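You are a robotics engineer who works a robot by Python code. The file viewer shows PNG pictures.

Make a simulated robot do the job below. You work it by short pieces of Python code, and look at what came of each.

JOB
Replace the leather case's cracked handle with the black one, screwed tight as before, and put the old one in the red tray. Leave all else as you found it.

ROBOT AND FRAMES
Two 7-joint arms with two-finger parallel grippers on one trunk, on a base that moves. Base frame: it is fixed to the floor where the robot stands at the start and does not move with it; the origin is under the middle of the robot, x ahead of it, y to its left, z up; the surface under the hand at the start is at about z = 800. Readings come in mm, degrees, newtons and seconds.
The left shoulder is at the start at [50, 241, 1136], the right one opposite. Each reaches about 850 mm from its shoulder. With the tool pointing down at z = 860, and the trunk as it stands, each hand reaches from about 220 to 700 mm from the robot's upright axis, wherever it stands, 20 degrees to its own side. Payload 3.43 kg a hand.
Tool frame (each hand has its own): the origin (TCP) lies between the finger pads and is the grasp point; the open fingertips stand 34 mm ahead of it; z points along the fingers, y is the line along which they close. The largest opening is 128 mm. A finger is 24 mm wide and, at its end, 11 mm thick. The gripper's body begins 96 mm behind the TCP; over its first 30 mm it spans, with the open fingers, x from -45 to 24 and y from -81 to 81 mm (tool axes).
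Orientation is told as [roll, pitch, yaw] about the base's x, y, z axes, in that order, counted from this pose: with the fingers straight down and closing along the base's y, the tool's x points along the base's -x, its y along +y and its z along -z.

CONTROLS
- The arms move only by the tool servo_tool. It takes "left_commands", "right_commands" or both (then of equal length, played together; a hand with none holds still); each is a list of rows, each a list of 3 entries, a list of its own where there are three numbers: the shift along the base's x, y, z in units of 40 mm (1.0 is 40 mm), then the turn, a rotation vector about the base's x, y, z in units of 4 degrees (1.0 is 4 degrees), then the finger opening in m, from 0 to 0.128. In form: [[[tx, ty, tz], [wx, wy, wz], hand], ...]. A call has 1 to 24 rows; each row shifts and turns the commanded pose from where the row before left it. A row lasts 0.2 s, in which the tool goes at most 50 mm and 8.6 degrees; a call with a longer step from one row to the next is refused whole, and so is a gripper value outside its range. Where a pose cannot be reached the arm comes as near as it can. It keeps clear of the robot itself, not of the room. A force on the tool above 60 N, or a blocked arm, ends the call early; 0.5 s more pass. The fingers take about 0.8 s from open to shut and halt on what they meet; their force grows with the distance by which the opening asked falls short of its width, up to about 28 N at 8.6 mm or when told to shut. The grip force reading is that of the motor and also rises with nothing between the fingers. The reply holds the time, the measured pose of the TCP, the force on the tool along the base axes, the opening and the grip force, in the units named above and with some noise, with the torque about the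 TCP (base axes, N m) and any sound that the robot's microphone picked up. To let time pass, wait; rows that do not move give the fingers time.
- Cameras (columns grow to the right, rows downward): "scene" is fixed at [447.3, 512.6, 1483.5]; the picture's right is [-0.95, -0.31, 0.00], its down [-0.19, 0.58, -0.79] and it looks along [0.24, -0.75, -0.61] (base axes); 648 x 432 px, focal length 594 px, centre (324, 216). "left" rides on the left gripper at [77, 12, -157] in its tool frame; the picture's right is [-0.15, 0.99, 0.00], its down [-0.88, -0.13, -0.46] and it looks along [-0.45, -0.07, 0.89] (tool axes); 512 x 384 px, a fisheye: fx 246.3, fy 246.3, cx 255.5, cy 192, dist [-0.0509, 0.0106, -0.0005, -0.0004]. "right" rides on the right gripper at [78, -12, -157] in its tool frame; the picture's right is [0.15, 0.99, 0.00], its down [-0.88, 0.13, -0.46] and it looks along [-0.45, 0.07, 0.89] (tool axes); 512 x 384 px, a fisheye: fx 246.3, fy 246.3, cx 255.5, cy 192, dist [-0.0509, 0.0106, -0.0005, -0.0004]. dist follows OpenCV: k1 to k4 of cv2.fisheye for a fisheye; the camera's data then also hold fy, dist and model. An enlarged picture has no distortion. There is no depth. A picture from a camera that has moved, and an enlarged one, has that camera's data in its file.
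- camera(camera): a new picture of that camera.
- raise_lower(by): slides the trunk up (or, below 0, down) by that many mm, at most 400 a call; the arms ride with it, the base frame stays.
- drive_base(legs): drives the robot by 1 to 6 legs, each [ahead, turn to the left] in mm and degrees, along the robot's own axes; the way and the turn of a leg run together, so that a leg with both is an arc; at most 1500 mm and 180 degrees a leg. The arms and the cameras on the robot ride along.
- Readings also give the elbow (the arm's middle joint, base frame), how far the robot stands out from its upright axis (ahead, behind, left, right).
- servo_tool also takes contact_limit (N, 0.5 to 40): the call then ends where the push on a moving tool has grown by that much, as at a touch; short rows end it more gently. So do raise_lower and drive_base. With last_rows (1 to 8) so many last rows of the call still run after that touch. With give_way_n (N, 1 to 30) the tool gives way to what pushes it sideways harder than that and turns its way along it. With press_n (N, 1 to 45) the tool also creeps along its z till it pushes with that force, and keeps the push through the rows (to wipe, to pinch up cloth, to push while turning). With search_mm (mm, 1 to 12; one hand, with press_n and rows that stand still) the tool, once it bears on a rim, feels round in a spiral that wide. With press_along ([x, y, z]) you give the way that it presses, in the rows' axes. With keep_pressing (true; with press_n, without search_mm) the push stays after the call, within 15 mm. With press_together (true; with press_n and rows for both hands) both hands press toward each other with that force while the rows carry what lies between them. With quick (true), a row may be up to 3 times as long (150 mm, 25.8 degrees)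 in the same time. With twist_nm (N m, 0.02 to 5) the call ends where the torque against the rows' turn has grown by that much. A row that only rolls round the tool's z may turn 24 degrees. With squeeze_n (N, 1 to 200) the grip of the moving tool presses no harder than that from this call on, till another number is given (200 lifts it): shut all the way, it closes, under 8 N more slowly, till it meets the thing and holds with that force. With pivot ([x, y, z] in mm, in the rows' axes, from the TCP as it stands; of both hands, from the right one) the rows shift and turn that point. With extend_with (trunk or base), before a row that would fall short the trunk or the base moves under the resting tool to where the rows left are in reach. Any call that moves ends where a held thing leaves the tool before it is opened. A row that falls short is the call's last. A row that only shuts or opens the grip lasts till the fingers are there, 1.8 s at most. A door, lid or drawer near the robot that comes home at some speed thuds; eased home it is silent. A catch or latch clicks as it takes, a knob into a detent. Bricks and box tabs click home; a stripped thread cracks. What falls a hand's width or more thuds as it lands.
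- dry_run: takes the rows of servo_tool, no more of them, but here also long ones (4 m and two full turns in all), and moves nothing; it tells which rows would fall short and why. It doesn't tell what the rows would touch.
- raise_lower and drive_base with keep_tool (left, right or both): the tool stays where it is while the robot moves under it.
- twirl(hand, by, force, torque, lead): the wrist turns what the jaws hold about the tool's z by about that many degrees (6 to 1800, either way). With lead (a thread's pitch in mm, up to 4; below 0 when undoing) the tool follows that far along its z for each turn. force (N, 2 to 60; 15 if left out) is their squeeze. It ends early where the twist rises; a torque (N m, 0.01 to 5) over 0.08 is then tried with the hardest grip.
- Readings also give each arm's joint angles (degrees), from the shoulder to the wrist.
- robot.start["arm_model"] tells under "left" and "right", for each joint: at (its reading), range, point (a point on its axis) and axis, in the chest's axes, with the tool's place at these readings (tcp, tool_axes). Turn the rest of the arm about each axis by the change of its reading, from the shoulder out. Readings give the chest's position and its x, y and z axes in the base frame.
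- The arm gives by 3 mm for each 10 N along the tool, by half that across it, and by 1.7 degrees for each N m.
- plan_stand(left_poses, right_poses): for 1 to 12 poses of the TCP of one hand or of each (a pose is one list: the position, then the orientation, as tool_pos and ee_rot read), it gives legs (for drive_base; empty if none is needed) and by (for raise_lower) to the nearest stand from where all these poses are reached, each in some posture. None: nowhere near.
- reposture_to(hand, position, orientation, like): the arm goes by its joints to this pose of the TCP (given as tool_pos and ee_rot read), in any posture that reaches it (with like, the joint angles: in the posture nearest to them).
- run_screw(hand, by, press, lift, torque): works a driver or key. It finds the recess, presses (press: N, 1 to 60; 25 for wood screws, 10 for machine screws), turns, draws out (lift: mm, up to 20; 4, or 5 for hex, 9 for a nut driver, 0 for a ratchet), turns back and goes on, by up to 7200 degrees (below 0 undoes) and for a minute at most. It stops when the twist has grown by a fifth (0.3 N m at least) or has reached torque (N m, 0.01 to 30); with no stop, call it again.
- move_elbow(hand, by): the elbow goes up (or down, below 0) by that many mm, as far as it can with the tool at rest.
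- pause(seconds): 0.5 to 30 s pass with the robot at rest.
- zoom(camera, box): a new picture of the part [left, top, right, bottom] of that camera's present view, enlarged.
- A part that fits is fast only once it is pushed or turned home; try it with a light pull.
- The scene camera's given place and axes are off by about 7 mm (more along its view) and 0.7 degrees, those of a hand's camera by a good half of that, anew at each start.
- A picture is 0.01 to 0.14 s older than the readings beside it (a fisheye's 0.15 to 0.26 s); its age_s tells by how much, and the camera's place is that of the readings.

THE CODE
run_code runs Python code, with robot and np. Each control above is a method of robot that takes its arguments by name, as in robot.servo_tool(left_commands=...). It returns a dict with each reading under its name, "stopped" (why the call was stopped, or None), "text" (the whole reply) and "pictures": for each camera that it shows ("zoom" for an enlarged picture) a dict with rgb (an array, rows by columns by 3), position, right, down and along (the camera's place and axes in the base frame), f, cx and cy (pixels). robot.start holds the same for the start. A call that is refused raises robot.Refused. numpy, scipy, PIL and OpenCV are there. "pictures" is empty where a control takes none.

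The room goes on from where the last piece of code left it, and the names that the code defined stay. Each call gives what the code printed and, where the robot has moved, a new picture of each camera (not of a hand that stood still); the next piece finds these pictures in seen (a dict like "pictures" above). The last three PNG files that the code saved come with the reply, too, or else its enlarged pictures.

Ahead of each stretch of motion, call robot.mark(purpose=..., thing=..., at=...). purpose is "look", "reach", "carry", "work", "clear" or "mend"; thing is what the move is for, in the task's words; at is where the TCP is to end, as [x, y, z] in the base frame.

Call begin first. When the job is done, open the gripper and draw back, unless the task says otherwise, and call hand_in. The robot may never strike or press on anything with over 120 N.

Request:
begin()

```text
The code runs in /workdir/runs/start0.
t: 0.0
left_tool_pos: [428.7, 104.4, 1149.5]
left_ee_rot: [-0.1, -0.1, 0.0]
left_contact_force: [0.6, -0.5, 1.1]
left_moment: [0.03, -0.02, 0.0]
left_finger_gap: 128.2
left_gripper_force: 0.1
left_joint angles: [116.9, 24.9, -80.6, 86.1, -65.6, 111.0, -112.1]
left_elbow: [307.1, 352.3, 1268.2]
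right_tool_pos: [458.6, -217.8, 1144.7]
right_ee_rot: [0.0, 0.1, 0.1]
right_contact_force: [-0.4, 1.0, -0.3]
right_moment: [0.01, -0.02, 0.06]
right_finger_gap: 127.8
right_gripper_force: 0.1
right_joint angles: [114.9, 38.7, -81.2, 85.2, -71.0, 115.2, -127.7]
right_elbow: [279.2, -418.2, 1247.2]
trunk travel left (down, up): [-307.0, 94.0]
robot x, y, heading: [-1.2, -4.7, 0.2]
stands out: [506.0, 280.0, 419.0, 486.0]
chest position: [0.1, 0.7, 1136.2]
chest axes: [[1.0, 0.0, 0.0], [0.0, 1.0, 0.0], [0.0, 0.0, 1.0]]
at 0 s; pictures: scene, right, left
```

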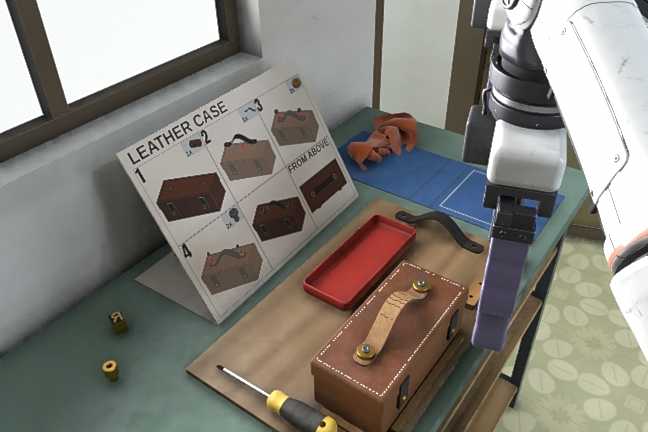

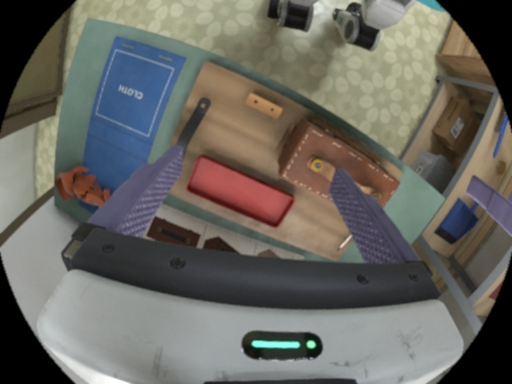

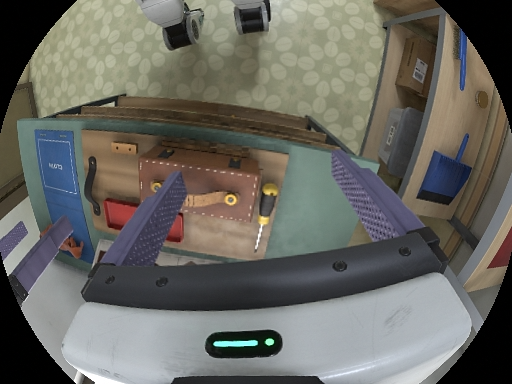

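```python
from PIL import Image
import os
print(robot.start.keys())
print(robot.start['arm_model'])
for k,v in robot.start['pictures'].items():
    print(k,{a:b for a,b in v.items() if a!='rgb'})
def zm(cam,box,name):
    r=robot.zoom(camera=cam,box=box)
    p=r['pictures']['zoom']
    Image.fromarray(p['rgb']).save(name+'.png')
    print(name,p['rgb'].shape,{a:b for a,b in p.items() if a!='rgb'})
    return p
z1=zm('scene',[110,50,370,330],'z1')
z2=zm('scene',[300,250,490,432],'z2')
z3=zm('scene',[380,190,520,320],'z3')
```

```text
dict_keys(['stopped', 'text', 't', 'left_tool_pos', 'left_ee_rot', 'left_contact_force', 'left_moment', 'left_finger_gap', 'left_gripper_force', 'left_joint angles', 'left_elbow', 'right_tool_pos', 'right_ee_rot', 'right_contact_force', 'right_moment', 'right_finger_gap', 'right_gripper_force', 'right_joint angles', 'right_elbow', 'trunk travel left (down, up)', 'robot x, y, heading', 'stands out', 'chest position', 'chest axes', 'pictures', 'arm_model'])
{'left': {'at': [116.85, 24.9, -80.64, 86.13, -65.58, 111.03, -112.1], 'range': [[-66.0, 170.0], [-23.0, 147.0], [-147.0, 147.0], [2.0, 144.0], [-164.0, 164.0], [-115.0, 115.0], [-172.0, 172.0]], 'point': [[50.0, 176.8, 0.0], [50.0, 241.2, 0.0], [125.3, 280.3, 38.1], [306.8, 353.7, 133.7], [356.3, 280.4, 175.9], [427.9, 104.0, 249.2], [427.9, 104.0, 194.2]], 'axis': [[0.0, -1.0, 0.0], [-0.4517, 0.0, 0.8922], [-0.8093, -0.421, -0.4097], [0.5067, -0.1474, -0.8494], [-0.3511, 0.8646, -0.3595], [0.9264, 0.3765, 0.0007], [-0.0009, 0.0005, 1.0]], 'slides': [False, False, False, False, False, False, False], 'tcp': [428.1, 103.9, 13.2], 'tool_axes': [[-1.0, -0.0003, -0.0009], [-0.0003, 1.0, -0.0005], [0.0009, -0.0005, -1.0]]}, 'right': {'at': [114.94, 38.65, -81.16, 85.17, -71.01, 115.16, -127.65],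 'range': [[-66.0, 170.0], [-23.0, 147.0], [-147.0, 147.0], [2.0, 144.0], [-164.0, 164.0], [-115.0, 115.0], [-172.0, 172.0]], 'point': [[50.0, -176.7, 0.0], [50.0, -241.1, 0.0], [115.9, -299.2, 30.6], [279.4, -419.3, 110.1], [345.7, -364.3, 156.9], [458.5, -218.2, 243.8], [458.5, -218.1, 188.8]], 'axis': [[0.0, -1.0, 0.0], [0.4217, 0.0, -0.9067], [0.7081, -0.6246, 0.3293], [-0.5038, -0.12, 0.8555], [0.5526, 0.7164, 0.4259], [-0.7917, 0.6108, -0.0001], [0.0006, 0.0006, -1.0]], 'slides': [False, False, False, False, False, False, False], 'tcp': [458.6, -218.0, 7.8], 'tool_axes': [[-1.0, 0.0, -0.0006], [0.0, 1.0, 0.0006], [0.0006, 0.0006, -1.0]]}}
scene {'position': array([ 447.3,  512.6, 1483.5]), 'right': array([-0.9518, -0.3067,  0.    ]), 'down': array([-0.1868,  0.5798, -0.793 ]), 'along': array([ 0.2433, -0.7548, -0.6092]), 'f': 593.5, 'cx': 324.0, 'cy': 216.0, 'age_s': 0.097}
right {'position': array([ 380.9, -228.2, 1299.4]), 'right': array([-1.452e-01,  9.894e-01, -3.000e-04]), 'down': array([0.8806, 0.1294, 0.4559]), 'along': array([ 0.4511,  0.0658, -0.89  ]), 'f': 246.3, 'cx': 255.5, 'cy': 192.0, 'fy': 246.3, 'dist': array([-0.0509,  0.0106, -0.0005, -0.0004]), 'model': 'fisheye', 'age_s': 0.164}
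left {'position': array([ 350.1,  115.1, 1306. ]), 'right': array([ 0.146 ,  0.9893, -0.0022]), 'down': array([ 0.8804, -0.129 ,  0.4562]), 'along': array([ 0.4511, -0.0686, -0.8899]), 'f': 246.3, 'cx': 255.5, 'cy': 192.0, 'fy': 246.3, 'dist': array([-0.0509,  0.0106, -0.0005, -0.0004]), 'model': 'fisheye', 'age_s': 0.211}
z1 (432, 648, 3) {'position': array([ 447.3,  512.6, 1483.5]), 'right': array([-0.9518, -0.3067,  0.    ]), 'down': array([-0.1868,  0.5798, -0.793 ]), 'along': array([ 0.2433, -0.7548, -0.6092]), 'f': 915.6, 'cx': 453.6, 'cy': 256.1, 'age_s': 0.097}
z2 (432, 648, 3) {'position': array([ 447.3,  512.6, 1483.5]), 'right': array([-0.9518, -0.3067,  0.    ]), 'down': array([-0.1868,  0.5798, -0.793 ]), 'along': array([ 0.2433, -0.7548, -0.6092]), 'f': 1408.6, 'cx': 155.5, 'cy': -80.7, 'age_s': 0.097}
z3 (432, 648, 3) {'position': array([ 447.3,  512.6, 1483.5]), 'right': array([-0.9518, -0.3067,  0.    ]), 'down': array([-0.1868,  0.5798, -0.793 ]), 'along': array([ 0.2433, -0.7548, -0.6092]), 'f': 1972.1, 'cx': -94.7, 'cy': 86.4, 'age_s': 0.097}
at 0 s; pictures: z1.png, z2.png, z3.png
```

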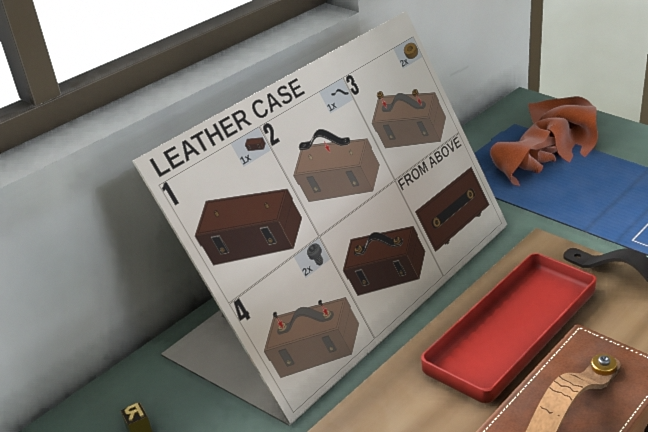

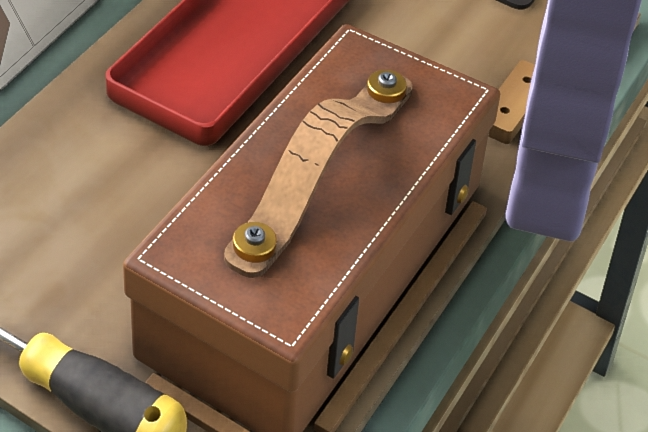

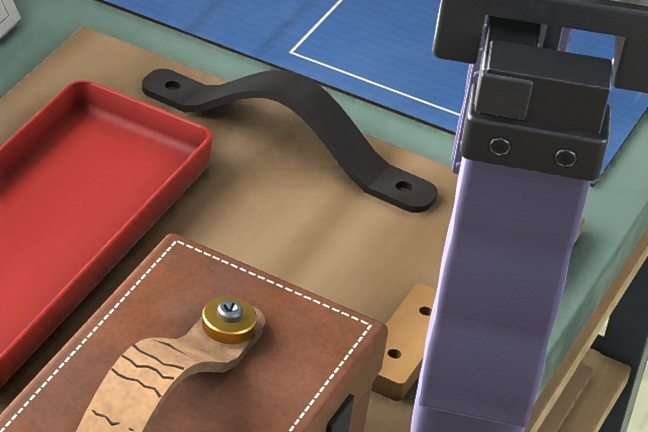

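```python
za=zm('scene',[210,65,330,185],'z1')
zb=zm('scene',[170,190,310,310],'z2')
zc=zm('scene',[270,140,360,240],'z3')
```

```text
z1 (432, 648, 3) {'position': array([ 447.3,  512.6, 1483.5]), 'right': array([-0.9518, -0.3067,  0.    ]), 'down': array([-0.1868,  0.5798, -0.793 ]), 'along': array([ 0.2433, -0.7548, -0.6092]), 'f': 2136.4, 'cx': 518.4, 'cy': 543.6, 'age_s': 0.097}
z2 (432, 648, 3) {'position': array([ 447.3,  512.6, 1483.5]), 'right': array([-0.9518, -0.3067,  0.    ]), 'down': array([-0.1868,  0.5798, -0.793 ]), 'along': array([ 0.2433, -0.7548, -0.6092]), 'f': 2136.4, 'cx': 626.4, 'cy': 93.6, 'age_s': 0.097}
z3 (432, 648, 3) {'position': array([ 447.3,  512.6, 1483.5]), 'right': array([-0.9518, -0.3067,  0.    ]), 'down': array([-0.1868,  0.5798, -0.793 ]), 'along': array([ 0.2433, -0.7548, -0.6092]), 'f': 2563.7, 'cx': 362.9, 'cy': 328.3, 'age_s': 0.097}
at 0 s; pictures: z1.png, z2.png, z3.png
```

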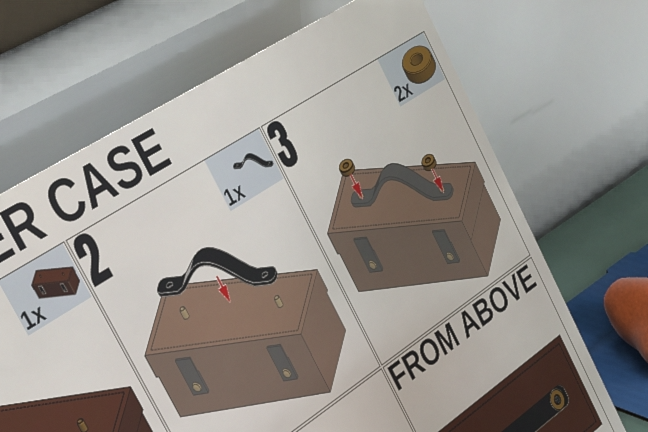

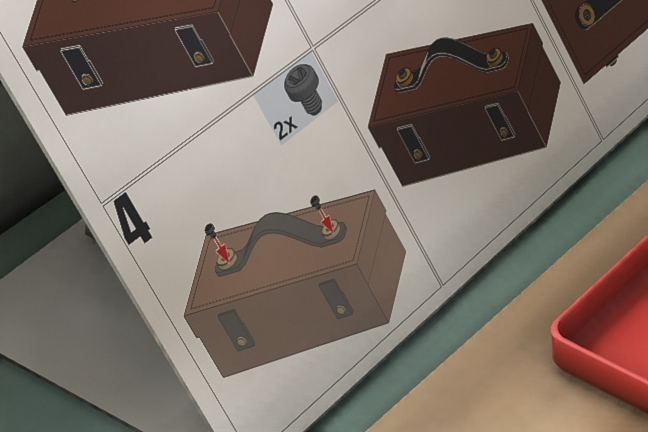

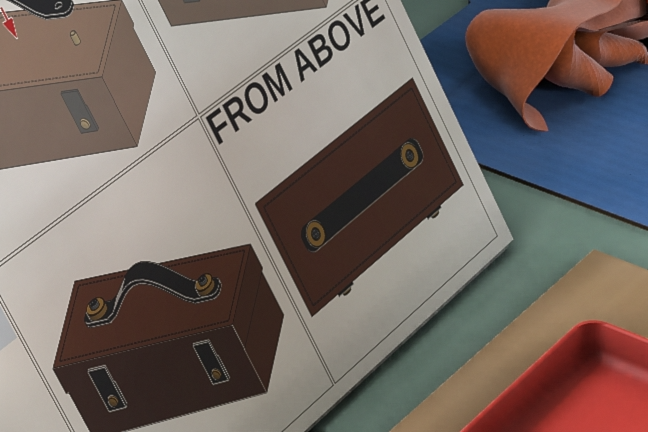

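```python
zd=zm('scene',[330,325,402,373],'z1')
ze=zm('scene',[386,262,458,310],'z2')
zf=zm('scene',[205,345,345,432],'z3')
```

```text
z1 (432, 648, 3) {'position': array([ 447.3,  512.6, 1483.5]), 'right': array([-0.9518, -0.3067,  0.    ]), 'down': array([-0.1868,  0.5798, -0.793 ]), 'along': array([ 0.2433, -0.7548, -0.6092]), 'f': 5341.1, 'cx': -54.0, 'cy': -981.0, 'age_s': 0.097}
z2 (432, 648, 3) {'position': array([ 447.3,  512.6, 1483.5]), 'right': array([-0.9518, -0.3067,  0.    ]), 'down': array([-0.1868,  0.5798, -0.793 ]), 'along': array([ 0.2433, -0.7548, -0.6092]), 'f': 5341.1, 'cx': -558.0, 'cy': -414.0, 'age_s': 0.097}
z3 (432, 648, 3) {'position': array([ 447.3,  512.6, 1483.5]), 'right': array([-0.9518, -0.3067,  0.    ]), 'down': array([-0.1868,  0.5798, -0.793 ]), 'along': array([ 0.2433, -0.7548, -0.6092]), 'f': 2746.8, 'cx': 550.8, 'cy': -567.8, 'age_s': 0.097}
at 0 s; pictures: z1.png, z2.png, z3.png
```

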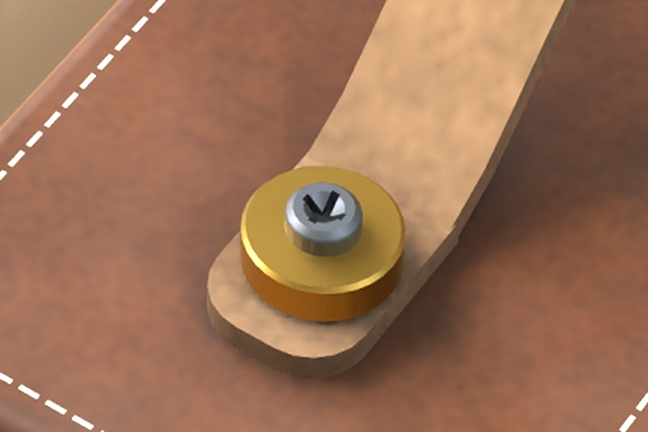

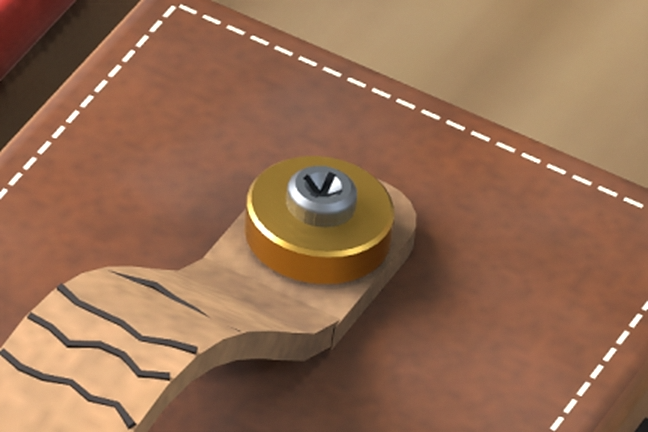

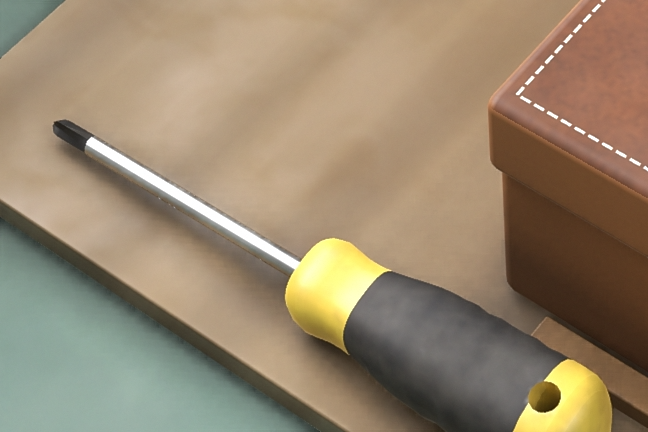

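```python
zg=zm('left',[130,135,300,262],'z1')
zh=zm('left',[60,120,200,250],'z2')
zi=zm('right',[165,70,365,230],'z3')
```

```text
z1 (512, 512, 3) {'position': array([ 350.1,  115.1, 1306. ]), 'right': array([ 0.146 ,  0.9893, -0.0022]), 'down': array([ 0.8804, -0.129 ,  0.4562]), 'along': array([ 0.4511, -0.0686, -0.8899]), 'f': 658.4, 'cx': 387.4, 'cy': 234.7, 'age_s': 0.211}
z2 (512, 512, 3) {'position': array([ 350.1,  115.1, 1306. ]), 'right': array([ 0.146 ,  0.9893, -0.0022]), 'down': array([ 0.8804, -0.129 ,  0.4562]), 'along': array([ 0.4511, -0.0686, -0.8899]), 'f': 573.2, 'cx': 643.7, 'cy': 280.6, 'age_s': 0.211}
z3 (512, 512, 3) {'position': array([ 380.9, -228.2, 1299.4]), 'right': array([-1.452e-01,  9.894e-01, -3.000e-04]), 'down': array([0.8806, 0.1294, 0.4559]), 'along': array([ 0.4511,  0.0658, -0.89  ]), 'f': 526.3, 'cx': 227.6, 'cy': 369.7, 'age_s': 0.164}
at 0 s; pictures: z1.png, z2.png, z3.png
```

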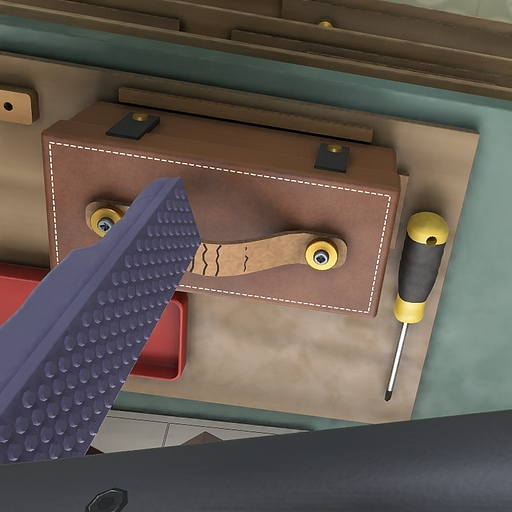

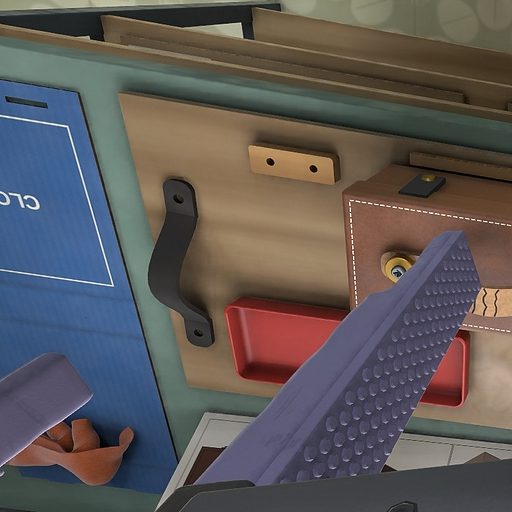

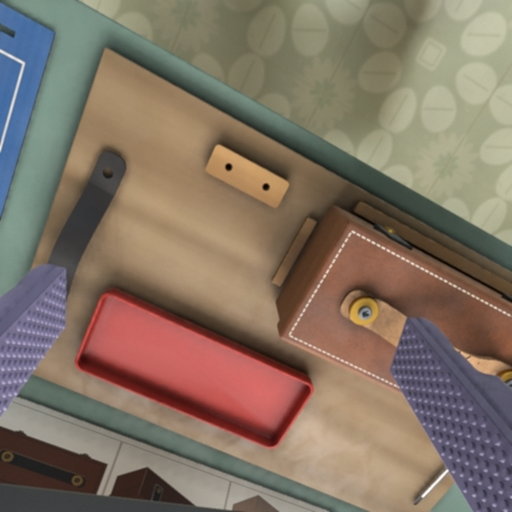

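```python
import cv2
from scipy.spatial.transform import Rotation as Rot
from scipy.optimize import least_squares
np.set_printoptions(precision=2,suppress=True,linewidth=150)
def ray(p,u,v):
    x=(u-p['cx'])/p['f']; y=(v-p['cy'])/p['f']
    if p.get('model')=='fisheye':
        td=np.hypot(x,y); t=td; k=p['dist']
        for _ in range(20): t=td/(1+k[0]*t**2+k[1]*t**4+k[2]*t**6+k[3]*t**8)
        s=np.tan(t)/max(td,1e-9); x*=s;y*=s
    d=x*p['right']+y*p['down']+p['along']
    return np.array(p['position'],float),d/np.linalg.norm(d)
def onz(p,u,v,z):
    o,d=ray(p,u,v); return o+d*(z-o[2])/d[2]
def tri(*obs):
    A=np.zeros((3,3));b=np.zeros(3);rs=[]
    for p,u,v in obs:
        o,d=ray(p,u,v);M=np.eye(3)-np.outer(d,d);A+=M;b+=M@o;rs.append((o,M))
    X=np.linalg.solve(A,b)
    return X,np.array([np.linalg.norm(M@(X-o)) for o,M in rs])
def proj(p,X):
    d=np.asarray(X,float)-p['position']
    x=d@p['right']/(d@p['along']);y=d@p['down']/(d@p['along'])
    if p.get('model')=='fisheye':
        r=np.hypot(x,y);t=np.arctan(r);k=p['dist']
        s=t*(1+k[0]*t**2+k[1]*t**4+k[2]*t**6+k[3]*t**8)/np.maximum(r,1e-9);x=x*s;y=y*s
    return np.stack([p['cx']+p['f']*x,p['cy']+p['f']*y],-1)
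print('screwL',tri((zd,323,205),(zg,320.5,257.5)))
print('screwR',tri((ze,321,184),(zg,104,226),(zi,366,314)))
print('hole blk L',tri((z3,394,353),(zh,313,168.5),(zi,266,187)))
print('hole blk R',tri((z3,425,311),(zh,270,162),(zi,228.5,167)))
print('black near',tri((z3,403,186),(zh,178,198),(zi,107.5,174)))
print('black far',tri((z3,172,85),(zh,198,333)))
print('tip',tri((zf,54,124),(zg,387,401),(zi,415,503)))
print('stitch far right',tri((ze,177,6),(zi,287,335),(z2,348,28)))
print('stitch near right',tri((z2,489,90),(zi,352,231),(zg,50,141)))
print('stitch near left',tri((z2,292,346),(zg,388,197)))
print('stitch far left',tri((z2,138,260),(zg,369,312)))
print('board corner near right',tri((zh,119,93),(zi,106,47)))
print('drv hole',tri((zf,544,396),(zg,431,240.5)))
print('drv neck',tri((zf,296,267),(zg,406,323)))
zj=zm('left',[235,170,305,260],'z1')
zk=zm('left',[200,110,320,200],'z2')
zl=zm('scene',[360,300,540,432],'z3')
```

```text
screwL (array([549.59,  41.96, 919.73]), array([6.72, 6.72]))
screwR (array([509.34, -98.55, 913.01]), array([9.01, 5.81, 3.32]))
hole blk L (array([ 439.51, -184.97,  823.94]), array([9.29, 6.64, 2.73]))
hole blk R (array([ 428.64, -219.33,  822.99]), array([9.33, 7.01, 2.4 ]))
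black near (array([ 449.7 , -322.11,  813.74]), array([9.84, 6.58, 3.34]))
black far (array([ 574.21, -344.57,  837.87]), array([8.39, 8.39]))
tip (array([761.05,  52.31, 821.16]), array([11.56,  7.93,  4.42]))
stitch far right (array([ 538.17, -152.35,  892.21]), array([5.15, 8.88, 3.75]))
stitch near right (array([ 451.64, -121.43,  897.22]), array([8.84, 2.98, 5.97]))
stitch near left (array([518.37,  91.99, 904.09]), array([7.64, 7.64]))
stitch far left (array([605.16,  65.81, 906.09]), array([7.62, 7.62]))
board corner near right (array([ 360.97, -328.56,  812.83]), array([3.09, 3.09]))
drv hole (array([581.98, 116.15, 852.87]), array([7.55, 7.55]))
drv neck (array([664.48,  86.89, 837.03]), array([9.27, 9.27]))
z1 (512, 512, 3) {'position': array([ 350.1,  115.1, 1306. ]), 'right': array([ 0.15,  0.99, -0.  ]), 'down': array([ 0.88, -0.13,  0.46]), 'along': array([ 0.45, -0.07, -0.89]), 'f': 1346.4, 'cx': 172.1, 'cy': 122.6, 'age_s': 0.211}
z2 (512, 512, 3) {'position': array([ 350.1,  115.1, 1306. ]), 'right': array([ 0.15,  0.99, -0.  ]), 'down': array([ 0.88, -0.13,  0.46]), 'along': array([ 0.45, -0.07, -0.89]), 'f': 981.3, 'cx': 235.8, 'cy': 415.3, 'age_s': 0.211}
z3 (432, 648, 3) {'position': array([ 447.3,  512.6, 1483.5]), 'right': array([-0.95, -0.31,  0.  ]), 'down': array([-0.19,  0.58, -0.79]), 'along': array([ 0.24, -0.75, -0.61]), 'f': 1942.2, 'cx': -88.4, 'cy': -274.9, 'age_s': 0.097}
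at 0 s; pictures: z1.png, z2.png, z3.png
```

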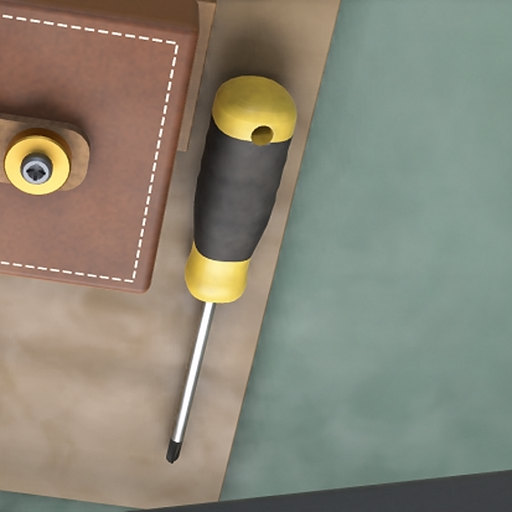

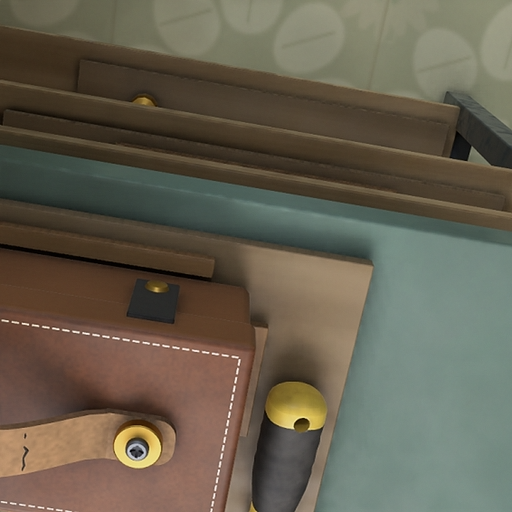

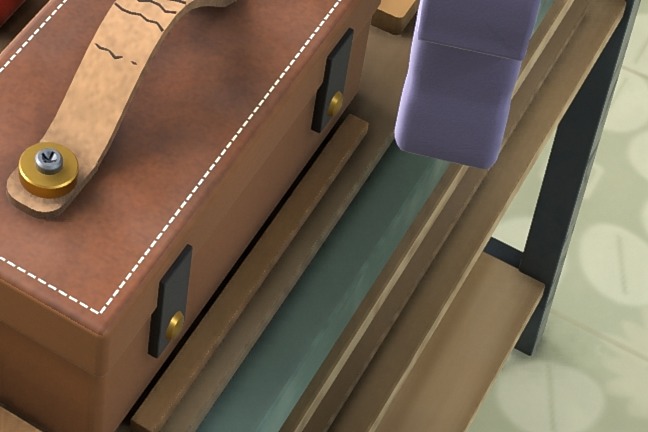

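```python
def zm(cam,box,name=None):
    r=robot.zoom(camera=cam,box=[int(round(b)) for b in box])
    p=r['pictures']['zoom']; p['cam']=cam
    if name: Image.fromarray(p['rgb']).save(name+'.png')
    return p
for p in (z1,z2,z3,za,zb,zc,zd,ze,zf,zl): p['cam']='scene'
for p in (zg,zh,zj,zk): p['cam']='left'
zi['cam']='right'
S0=robot.start['pictures']
for k in S0: S0[k]['cam']=k
print('wheels',onz(S0['left'],180,50,50),onz(S0['left'],252,34,50),onz(S0['right'],365,50,50),onz(S0['right'],295,29,50))
print('edge',onz(zk,0,148,800),onz(zk,511,228,800),onz(zk,0,165,800),onz(zk,511,245,800))
f1=zm('left',[140,155,204,219]);f2=zm('left',[315,140,379,204])
f3=zm('right',[145,130,209,194]);f4=zm('right',[315,155,379,219])
f5=zm('scene',[440,290,548,362],'z3')
Image.fromarray(np.hstack([f1['rgb'],f2['rgb']])).save('z1.png')
Image.fromarray(np.hstack([f3['rgb'],f4['rgb']])).save('z2.png')
r=robot.zoom(camera='left',box=[140,155,204,219]);print(r.keys());print(r['text'])
```

```text
wheels [ 126.7  -243.59   50.  ] [120.12 128.86  50.  ] [ 98.68 312.9   50.  ] [ 90.31 -74.08  50.  ]
edge [438.06 -20.27 800.  ] [517.8  235.94 800.  ] [446.42 -22.46 800.  ] [527.13 235.76 800.  ]
dict_keys(['stopped', 'text', '6.80 times; it has an f, cx and cy of its own', 'pictures'])
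6.80 times; it has an f, cx and cy of its own
at 0 s; pictures: z3.png, z1.png, z2.png
```

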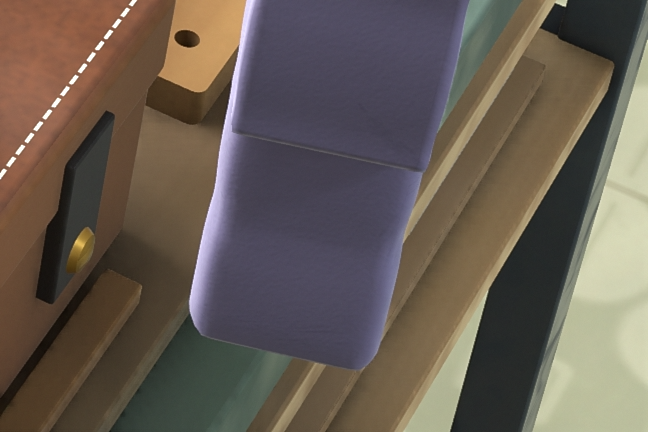

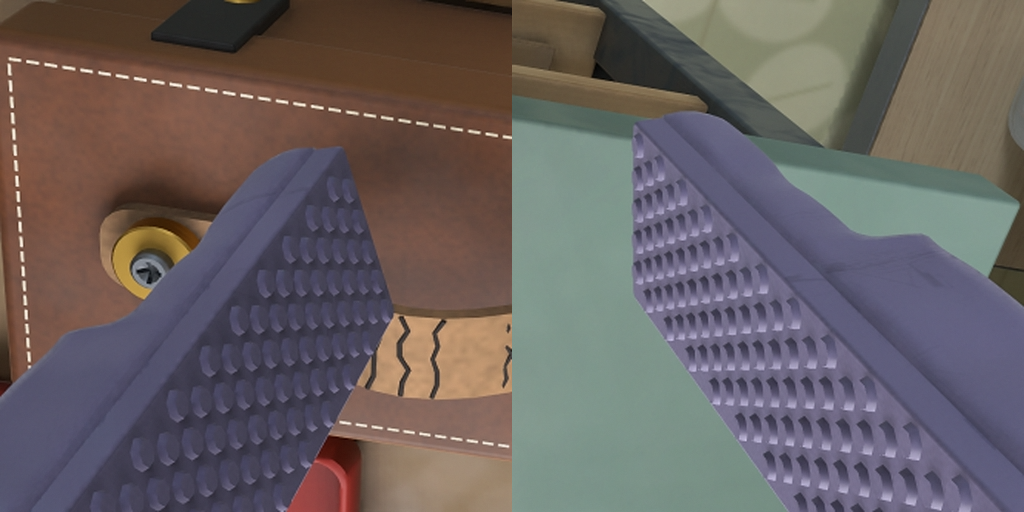

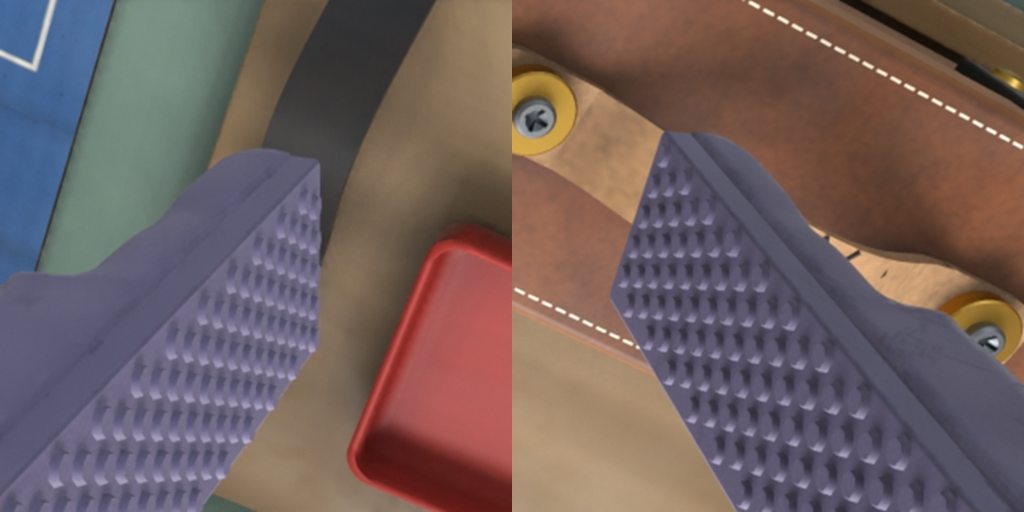

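```python
R0=np.diag([-1.,1,-1])
def rpy2R(rpy): return Rot.from_euler('xyz',rpy,degrees=True).as_matrix()@R0
def R2rpy(R): return Rot.from_matrix(R@R0.T).as_euler('xyz',degrees=True)
def pose(r,h): return np.array(r[h+'_tool_pos'],float),rpy2R(r[h+'_ee_rot'])
st=robot.start
for h,L in (('left',[(f1,344,148),(f1,394,313),(f2,634-512,124),(f2,634-512,297)]),('right',[(f3,320,160),(f3,317,349),(f4,666-512,130),(f4,611-512,296)])):
    P,R=pose(st,h)
    c=S0[h]; print(h,R.T@(c['position']-P),(R.T@np.stack([c['right'],c['down'],c['along']],1)).T.round(4).tolist())
    for p,u,v in L:
        o,d=ray(p,u,v);o=R.T@(o-P);d=R.T@d
        print(o+d*(34-o[2])/d[2])
def look(cam,X,half,full=None):
    c=full if full is not None else robot.camera(camera=cam)['pictures'][cam]
    u,v=proj(c,X); H,W=c['rgb'].shape[:2]
    hw=half*(1.5 if cam=='scene' else 1)
    u=np.clip(u,hw,W-hw);v=np.clip(v,half,H-half)
    return zm(cam,[u-hw,v-half,u+hw,v+half])
g1=zm('right',[272,115,342,185]);g2=zm('right',[345,155,415,225])
g3=zm('left',[205,160,275,230]);g4=zm('left',[75,120,155,200])
Image.fromarray(np.hstack([g1['rgb'],g2['rgb']])).save('z1.png')
Image.fromarray(np.hstack([g3['rgb'],g4['rgb']])).save('z2.png')
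g5=zm('right',[60,10,230,180]);g6=zm('left',[15,110,125,240])
Image.fromarray(np.hstack([g5['rgb'],g6['rgb']])).save('z3.png')
```

```text
left [  78.33   10.43 -156.66] [[-0.146, 0.9893, 0.0007], [-0.8812, -0.1298, -0.4544], [-0.4495, -0.067, 0.8908]]
[ 11.27 -64.47  34.  ]
[-11.75 -64.65  34.  ]
[10.96 64.67 34.  ]
[-12.35  64.66  34.  ]
right [  77.99  -10.26 -154.56] [[0.1435, 0.9897, 0.0006], [-0.88, 0.1279, -0.4574], [-0.4528, 0.065, 0.8892]]
[ 15.08 -61.14  34.  ]
[ -9.01 -61.41  34.  ]
[14.47 68.46 34.  ]
[-8.98 68.26 34.  ]
at 0 s; pictures: z1.png, z2.png, z3.png
```

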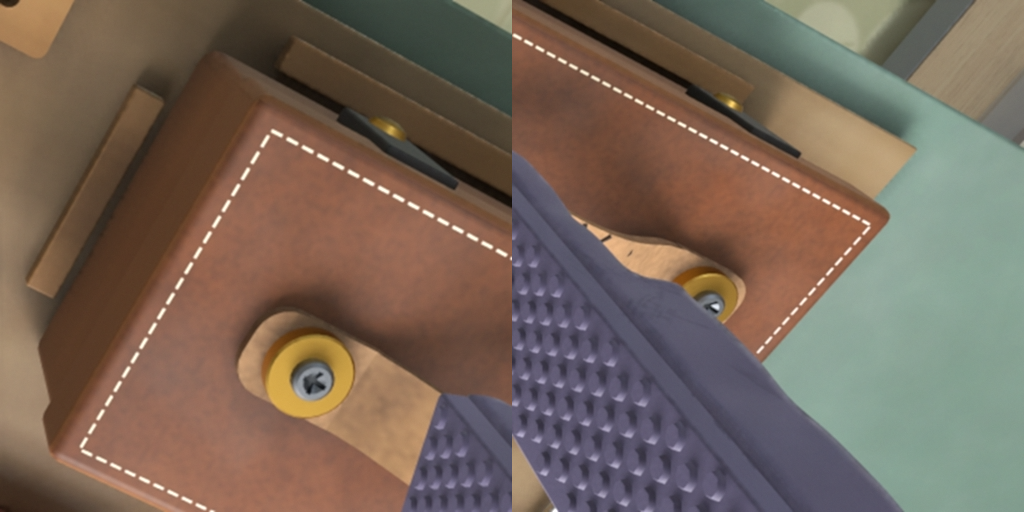

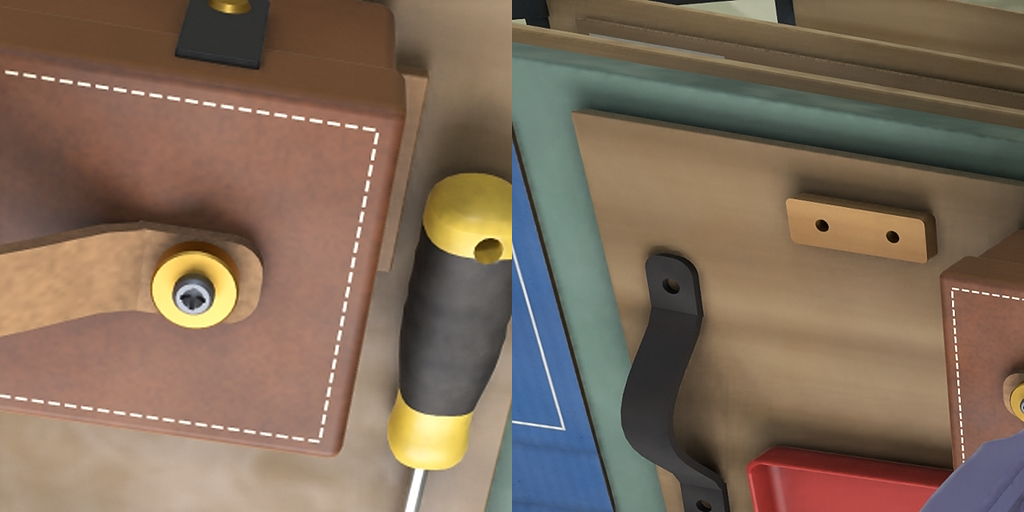

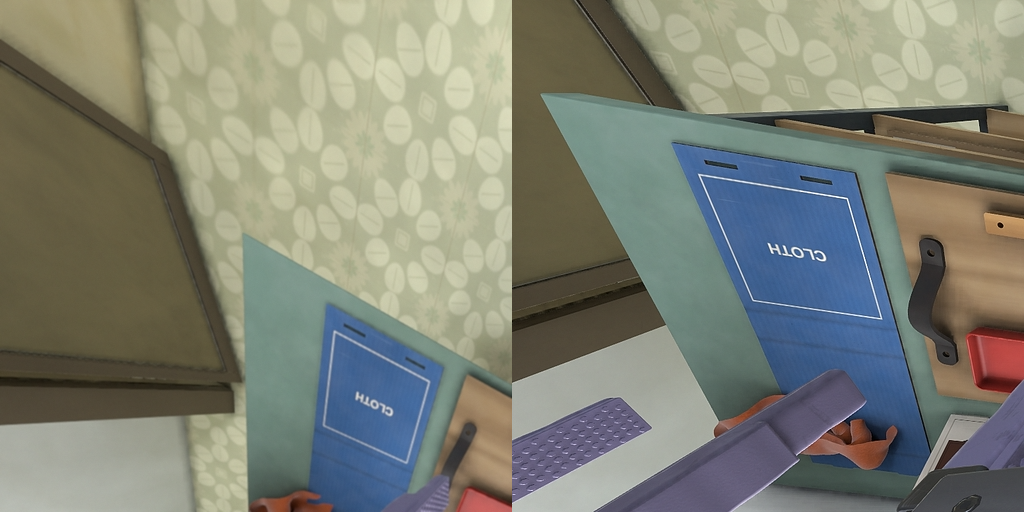

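```python
g7=zm('scene',[305,335,413,407],'z1');g8=zm('scene',[385,245,493,317],'z2');g9=zm('scene',[420,150,570,250],'z3')
```

```text
at 0 s; pictures: z1.png, z2.png, z3.png
```

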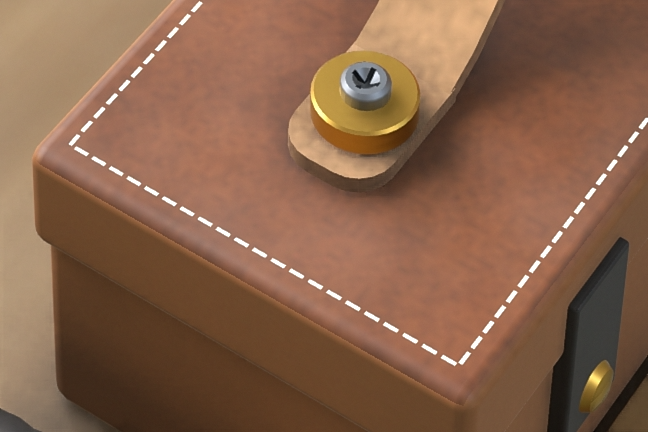

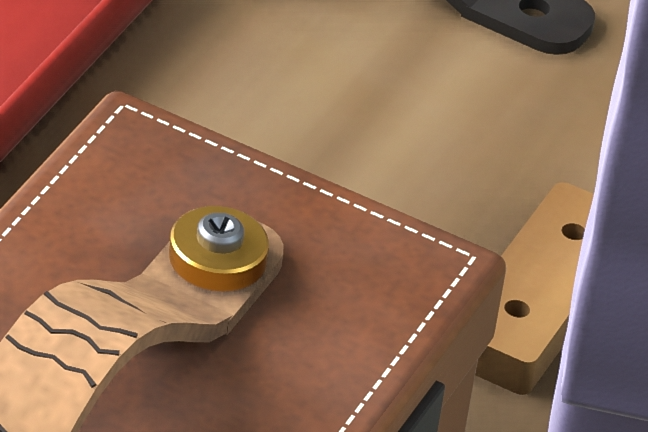

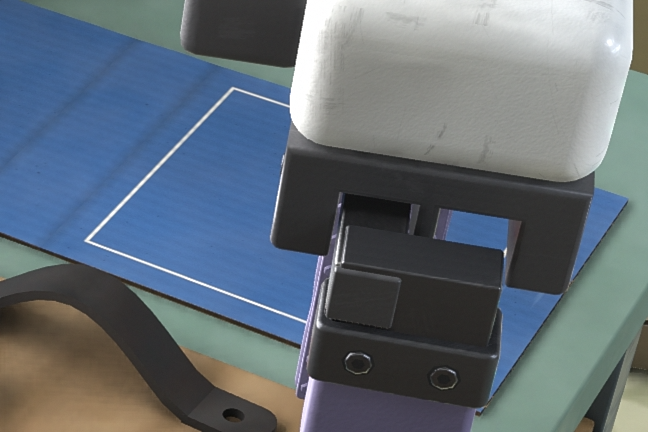

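```python
def camRT(p): 
    R=np.stack([p['right'],p['down'],p['along']],1).astype(float)
    U,_,Vt=np.linalg.svd(R); return np.array(p['position'],float),U@Vt
MLOG={'left':[],'right':[]}
def addmount(r,h,c):
    P,R=pose(r,h);o,Rc=camRT(c);MLOG[h].append((R.T@(o-P),R.T@Rc))
for h in MLOG: addmount(st,h,S0[h])
def mount(h):
    return np.mean([m[0] for m in MLOG[h]],0),Rot.from_matrix([m[1] for m in MLOG[h]]).mean().as_matrix()
def toolfromcam(h,c):
    o,Rc=camRT(c);t,Rm=mount(h);R=Rc@Rm.T;return o-R@t,R
OBS=[]   # world points
TOBS=[]  # tool-fixed known points: (pic, hand, handcam pic, xyz, u,v)
def ob(name,*L):
    for l in L: OBS.append((name,)+tuple(l))
ob('sL',(zd,323.5,206),(g3,193.5,298),(f4,988-512,345))
ob('sR',(ze,321.5,185),(f1,147.5,272),(g1,315,382))
ob('cL',(zd,322.5,229),(g3,194.5,289))
ob('cR',(ze,320,205),(g1,312,376))
ob('bL',(g8,517,309),(g4,893-512,237),(zi,266,187))
ob('bR',(g8,574,231.5),(g4,822-512,225.5),(zi,228.5,167))
ob('kN',(z3,403.5,186),(g4,671.5-512,286),(zi,107.5,174))
ob('kF',(z3,172,85),(g4,703.5-512,506))
ob('tFR',(g8,123,105),(g1,81,450))
ob('tNR',(g8,475,258),(g1,273,130),(f1,9.5,59))
ob('tNL',(g7,460,365),(g3,378,129.5),(g2,870-512,225))
ob('tFL',(g7,71,146),(g3,321,441))
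ob('brdNR',(g4,571-512,112),(zi,106,47))
ob('brdNL',(zk,373,265),(g2,916-512,149))
ob('clothFL',(g9,85,241),(g4,566-512,430),(g5,408,463))
ob('clothFR',(g9,233,88),(g6,753-512,301),(g5,323,428))
ob('tip0',(zf,54,125),(zj,171.5,463),(zi,415,503))
for h,L in (('left',[(f1,344,148,1,-1),(f1,394,313,-1,-1),(f2,634-512,124,1,1),(f2,634-512,297,-1,1)]),('right',[(f3,320,160,1,-1),(f3,317,349,-1,-1),(f4,666-512,130,1,1),(f4,611-512,296,-1,1)])):
    for p,u,v,sx,sy in L: TOBS.append((p,h,S0[h],np.array([11.8*sx,64.6*sy,34]),u,v))
SAMEZ=[('sL','sR'),('cL','cR'),('bL','bR'),('kN','kF'),('tFR','tNR'),('tNR','tNL'),('tNL','tFL'),('brdNR','brdNL'),('clothFL','clothFR')]
SAMEXY=[('sL','cL'),('sR','cR')]
ZPRI=[('clothFL',802,4)]
XPRI=[]
CAL={c:np.zeros(6) for c in ('scene','left','right')}
def fix(p,cal=None):
    c=(cal or CAL)[p['cam']];o,R=camRT(p)
    R2=R@Rot.from_rotvec(np.radians(c[3:])).as_matrix()
    q=dict(p);q['position']=o+R@c[:3];q['right'],q['down'],q['along']=R2.T
    return q
PT={}
def BA(verbose=True):
    names=sorted({o[0] for o in OBS})
    for n in names:
        if n not in PT: PT[n]=tri(*[(fix(o[1]),o[2],o[3]) for o in OBS if o[0]==n])[0]
    cams=list(CAL)
    x0=np.concatenate([CAL[c] for c in cams]+[PT[n] for n in names])
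    TW=[]
    for p,h,c,X,u,v in TOBS:
        P,R=toolfromcam(h,c);TW.append(P+R@X)
    def res(x,rep=False):
        cal={c:x[6*i:6*i+6] for i,c in enumerate(cams)}
        pts={n:x[18+3*i:21+3*i] for i,n in enumerate(names)}
        out=[];cache={}
        def e(p,X,u,v):
            if id(p) not in cache: cache[id(p)]=fix(p,cal)
            q=cache[id(p)];o,d=ray(q,u,v);w=X-o
            er=w-d*(w@d);return er,np.linalg.norm(w)
        for n,p,u,v in OBS:
            er,D=e(p,pts[n],u,v);out+=list(er/(0.15+D*0.0003))
            if rep and np.linalg.norm(er)>0.5: print(' res',n,p['cam'],er)
        for (p,h,c,X,u,v),Xw in zip(TOBS,TW):
            er,D=e(p,Xw,u,v);out+=list(er/0.3)
            if rep and np.linalg.norm(er)>0.5: print(' tres',h,p['cam'],X,er)
        for a,b in SAMEZ: out.append((pts[a][2]-pts[b][2])/0.2)
        for a,b in SAMEXY: out+=list((pts[a][:2]-pts[b][:2])/0.3)
        for a,z,s in ZPRI: out.append((pts[a][2]-z)/s)
        for a,X,s in XPRI: out+=list((pts[a]-X)/s)
        for c in cams:
            s=(6,0.6) if c=='scene' else (2.5,0.3)
            out+=list(cal[c][:3]/s[0])+list(cal[c][3:]/s[1])
        return np.array(out)
    s=least_squares(res,x0,loss='soft_l1',f_scale=2)
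    for i,c in enumerate(cams): CAL[c]=s.x[6*i:6*i+6]
    cov=np.sqrt(np.diag(np.linalg.pinv(s.jac.T@s.jac)))
    for i,n in enumerate(names):
        PT[n]=s.x[18+3*i:21+3*i]
        if verbose: print(n,PT[n],cov[18+3*i:21+3*i])
    res(s.x,True);print(CAL,s.cost)
BA()
print(np.linalg.norm(PT['sL']-PT['sR']),np.linalg.norm(PT['kN']-PT['kF']),np.linalg.norm(PT['bL']-PT['bR']))
```

```text
bL [ 445.38 -188.53  825.07] [0.94 0.52 1.24]
bR [ 434.28 -222.85  825.08] [0.94 0.56 1.24]
brdNL [521.03 159.67 813.98] [1.2  0.71 1.56]
brdNR [ 362.46 -331.31  814.02] [1.   0.91 1.56]
cL [559.81  36.53 908.17] [0.86 0.41 0.94]
cR [ 515.13 -102.12  908.19] [0.77 0.38 0.93]
clothFL [ 533.58 -443.57  806.78] [1.36 1.73 2.39]
clothFR [ 486.84 -596.16  806.73] [1.44 2.51 2.41]
kF [ 591.28 -377.35  817.66] [1.36 1.32 1.64]
kN [ 455.97 -324.91  817.66] [1.02 0.89 1.63]
sL [559.91  36.58 912.79] [0.84 0.4  0.88]
sR [ 515.12 -102.23  912.73] [0.75 0.37 0.88]
tFL [617.07  60.12 897.82] [1.09 0.52 0.95]
tFR [ 548.55 -154.68  897.7 ] [0.9  0.45 0.93]
tNL [526.6   89.03 897.79] [0.85 0.44 0.93]
tNR [ 457.53 -125.25  897.73] [0.74 0.38 0.92]
tip0 [770.53  51.15 818.97] [1.62 0.75 1.55]
 res brdNL right [-0.53  0.13 -0.04]
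 res clothFL scene [-0.58  0.21 -0.37]
 res clothFL left [-0.43  0.19 -0.37]
 res clothFL right [ 0.64 -0.2   0.28]
 res clothFR scene [ 1.36 -0.32  0.6 ]
 res clothFR left [ 0.74 -0.13  0.38]
 res clothFR right [-2.73  0.08 -0.65]
 res tip0 left [-0.26  0.34 -0.27]
{'scene': array([-5.38,  2.28, -8.5 ,  0.91, -0.52,  0.44]), 'left': array([ 0.77,  0.33, -0.06,  0.2 , -0.2 , -0.24]), 'right': array([-5.11,  1.52,  1.73, -0.13,  0.33, -0.15])} 43.94326370075386
145.85570043524027 145.10889691864367 36.06290959039828
at 0 s; pictures: none, as the robot has not moved
```

```python
OBS=[o for o in OBS if not(o[0].startswith('cloth') and o[1] is g5)]
ANG=-17.85
N=np.array([np.cos(np.radians(ANG)),np.sin(np.radians(ANG)),0]);T=np.array([-N[1],N[0],0]);Z=np.array([0,0,1.])
def nt(X): return np.array([X@N,X@T,X[2]])
def Tr(*o): return tri(*[(fix(p),u,v) for p,u,v in o])
def Oz(p,u,v,z): return onz(fix(p),u,v,z)
print('tip',Tr((zf,54,125),(zj,171.5,463)))
print('blackend',Tr((zf,88,146),(zj,177,442)))
def line_from(p1,a1,b1,p2,a2,b2):
    q1,q2=fix(p1),fix(p2)
    o1,d1=ray(q1,*a1);_,e1=ray(q1,*b1);o2,d2=ray(q2,*a2);_,e2=ray(q2,*b2)
    n2=np.cross(d2,e2)
    A=o1+d1*((o2-o1)@n2)/(d1@n2);B=o1+e1*((o2-o1)@n2)/(e1@n2)
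    return A,B
A,B=line_from(zj,(177,442),(209,303),zf,(88,146),(296,267));d=(A-B)/np.linalg.norm(A-B);print(A,B,d,np.degrees(np.arctan2(d[1],d[0])),np.degrees(np.arcsin(d[2])))
print('hole',Tr((zf,544,396),(zj,262,135)))
print('tray corners')
print(Tr((z3,83,81),(zi,78,362)),Tr((z3,210,131),(zi,110,291),(zh,228,308)),Tr((z2,108,73),(zi,274,444),(zh,463,404)),Tr((z2,206,126),(zi,311,386)))
h1=zm('scene',[250,372,340,432],'z1')
h2=zm('left',[250,178,290,222]);h3=zm('left',[240,212,284,256])
Image.fromarray(np.hstack([h2['rgb'],h3['rgb']])).save('z2.png')
h4=zm('scene',[385,195,493,267],'z3')
```

```text
tip (array([771.08,  50.87, 818.49]), array([0.31, 0.31]))
blackend (array([757.44,  55.58, 819.84]), array([0.74, 0.74]))
[759.02  55.09 818.99] [680.6   80.3  824.69] [ 0.95 -0.31 -0.07] -17.822693852141434 -3.962964261090222
hole (array([592.79, 112.21, 844.34]), array([0.26, 0.26]))
tray corners
(array([ 634.41, -342.51,  834.95]), array([1.26, 1.26])) (array([ 557.49, -314.43,  838.17]), array([1.84, 3.27, 1.45])) (array([ 703.79, -131.84,  833.91]), array([2.79, 2.14, 2.51])) (array([ 627.96, -108.79,  831.65]), array([0.7, 0.7]))
at 0 s; pictures: z1.png, z2.png, z3.png
```

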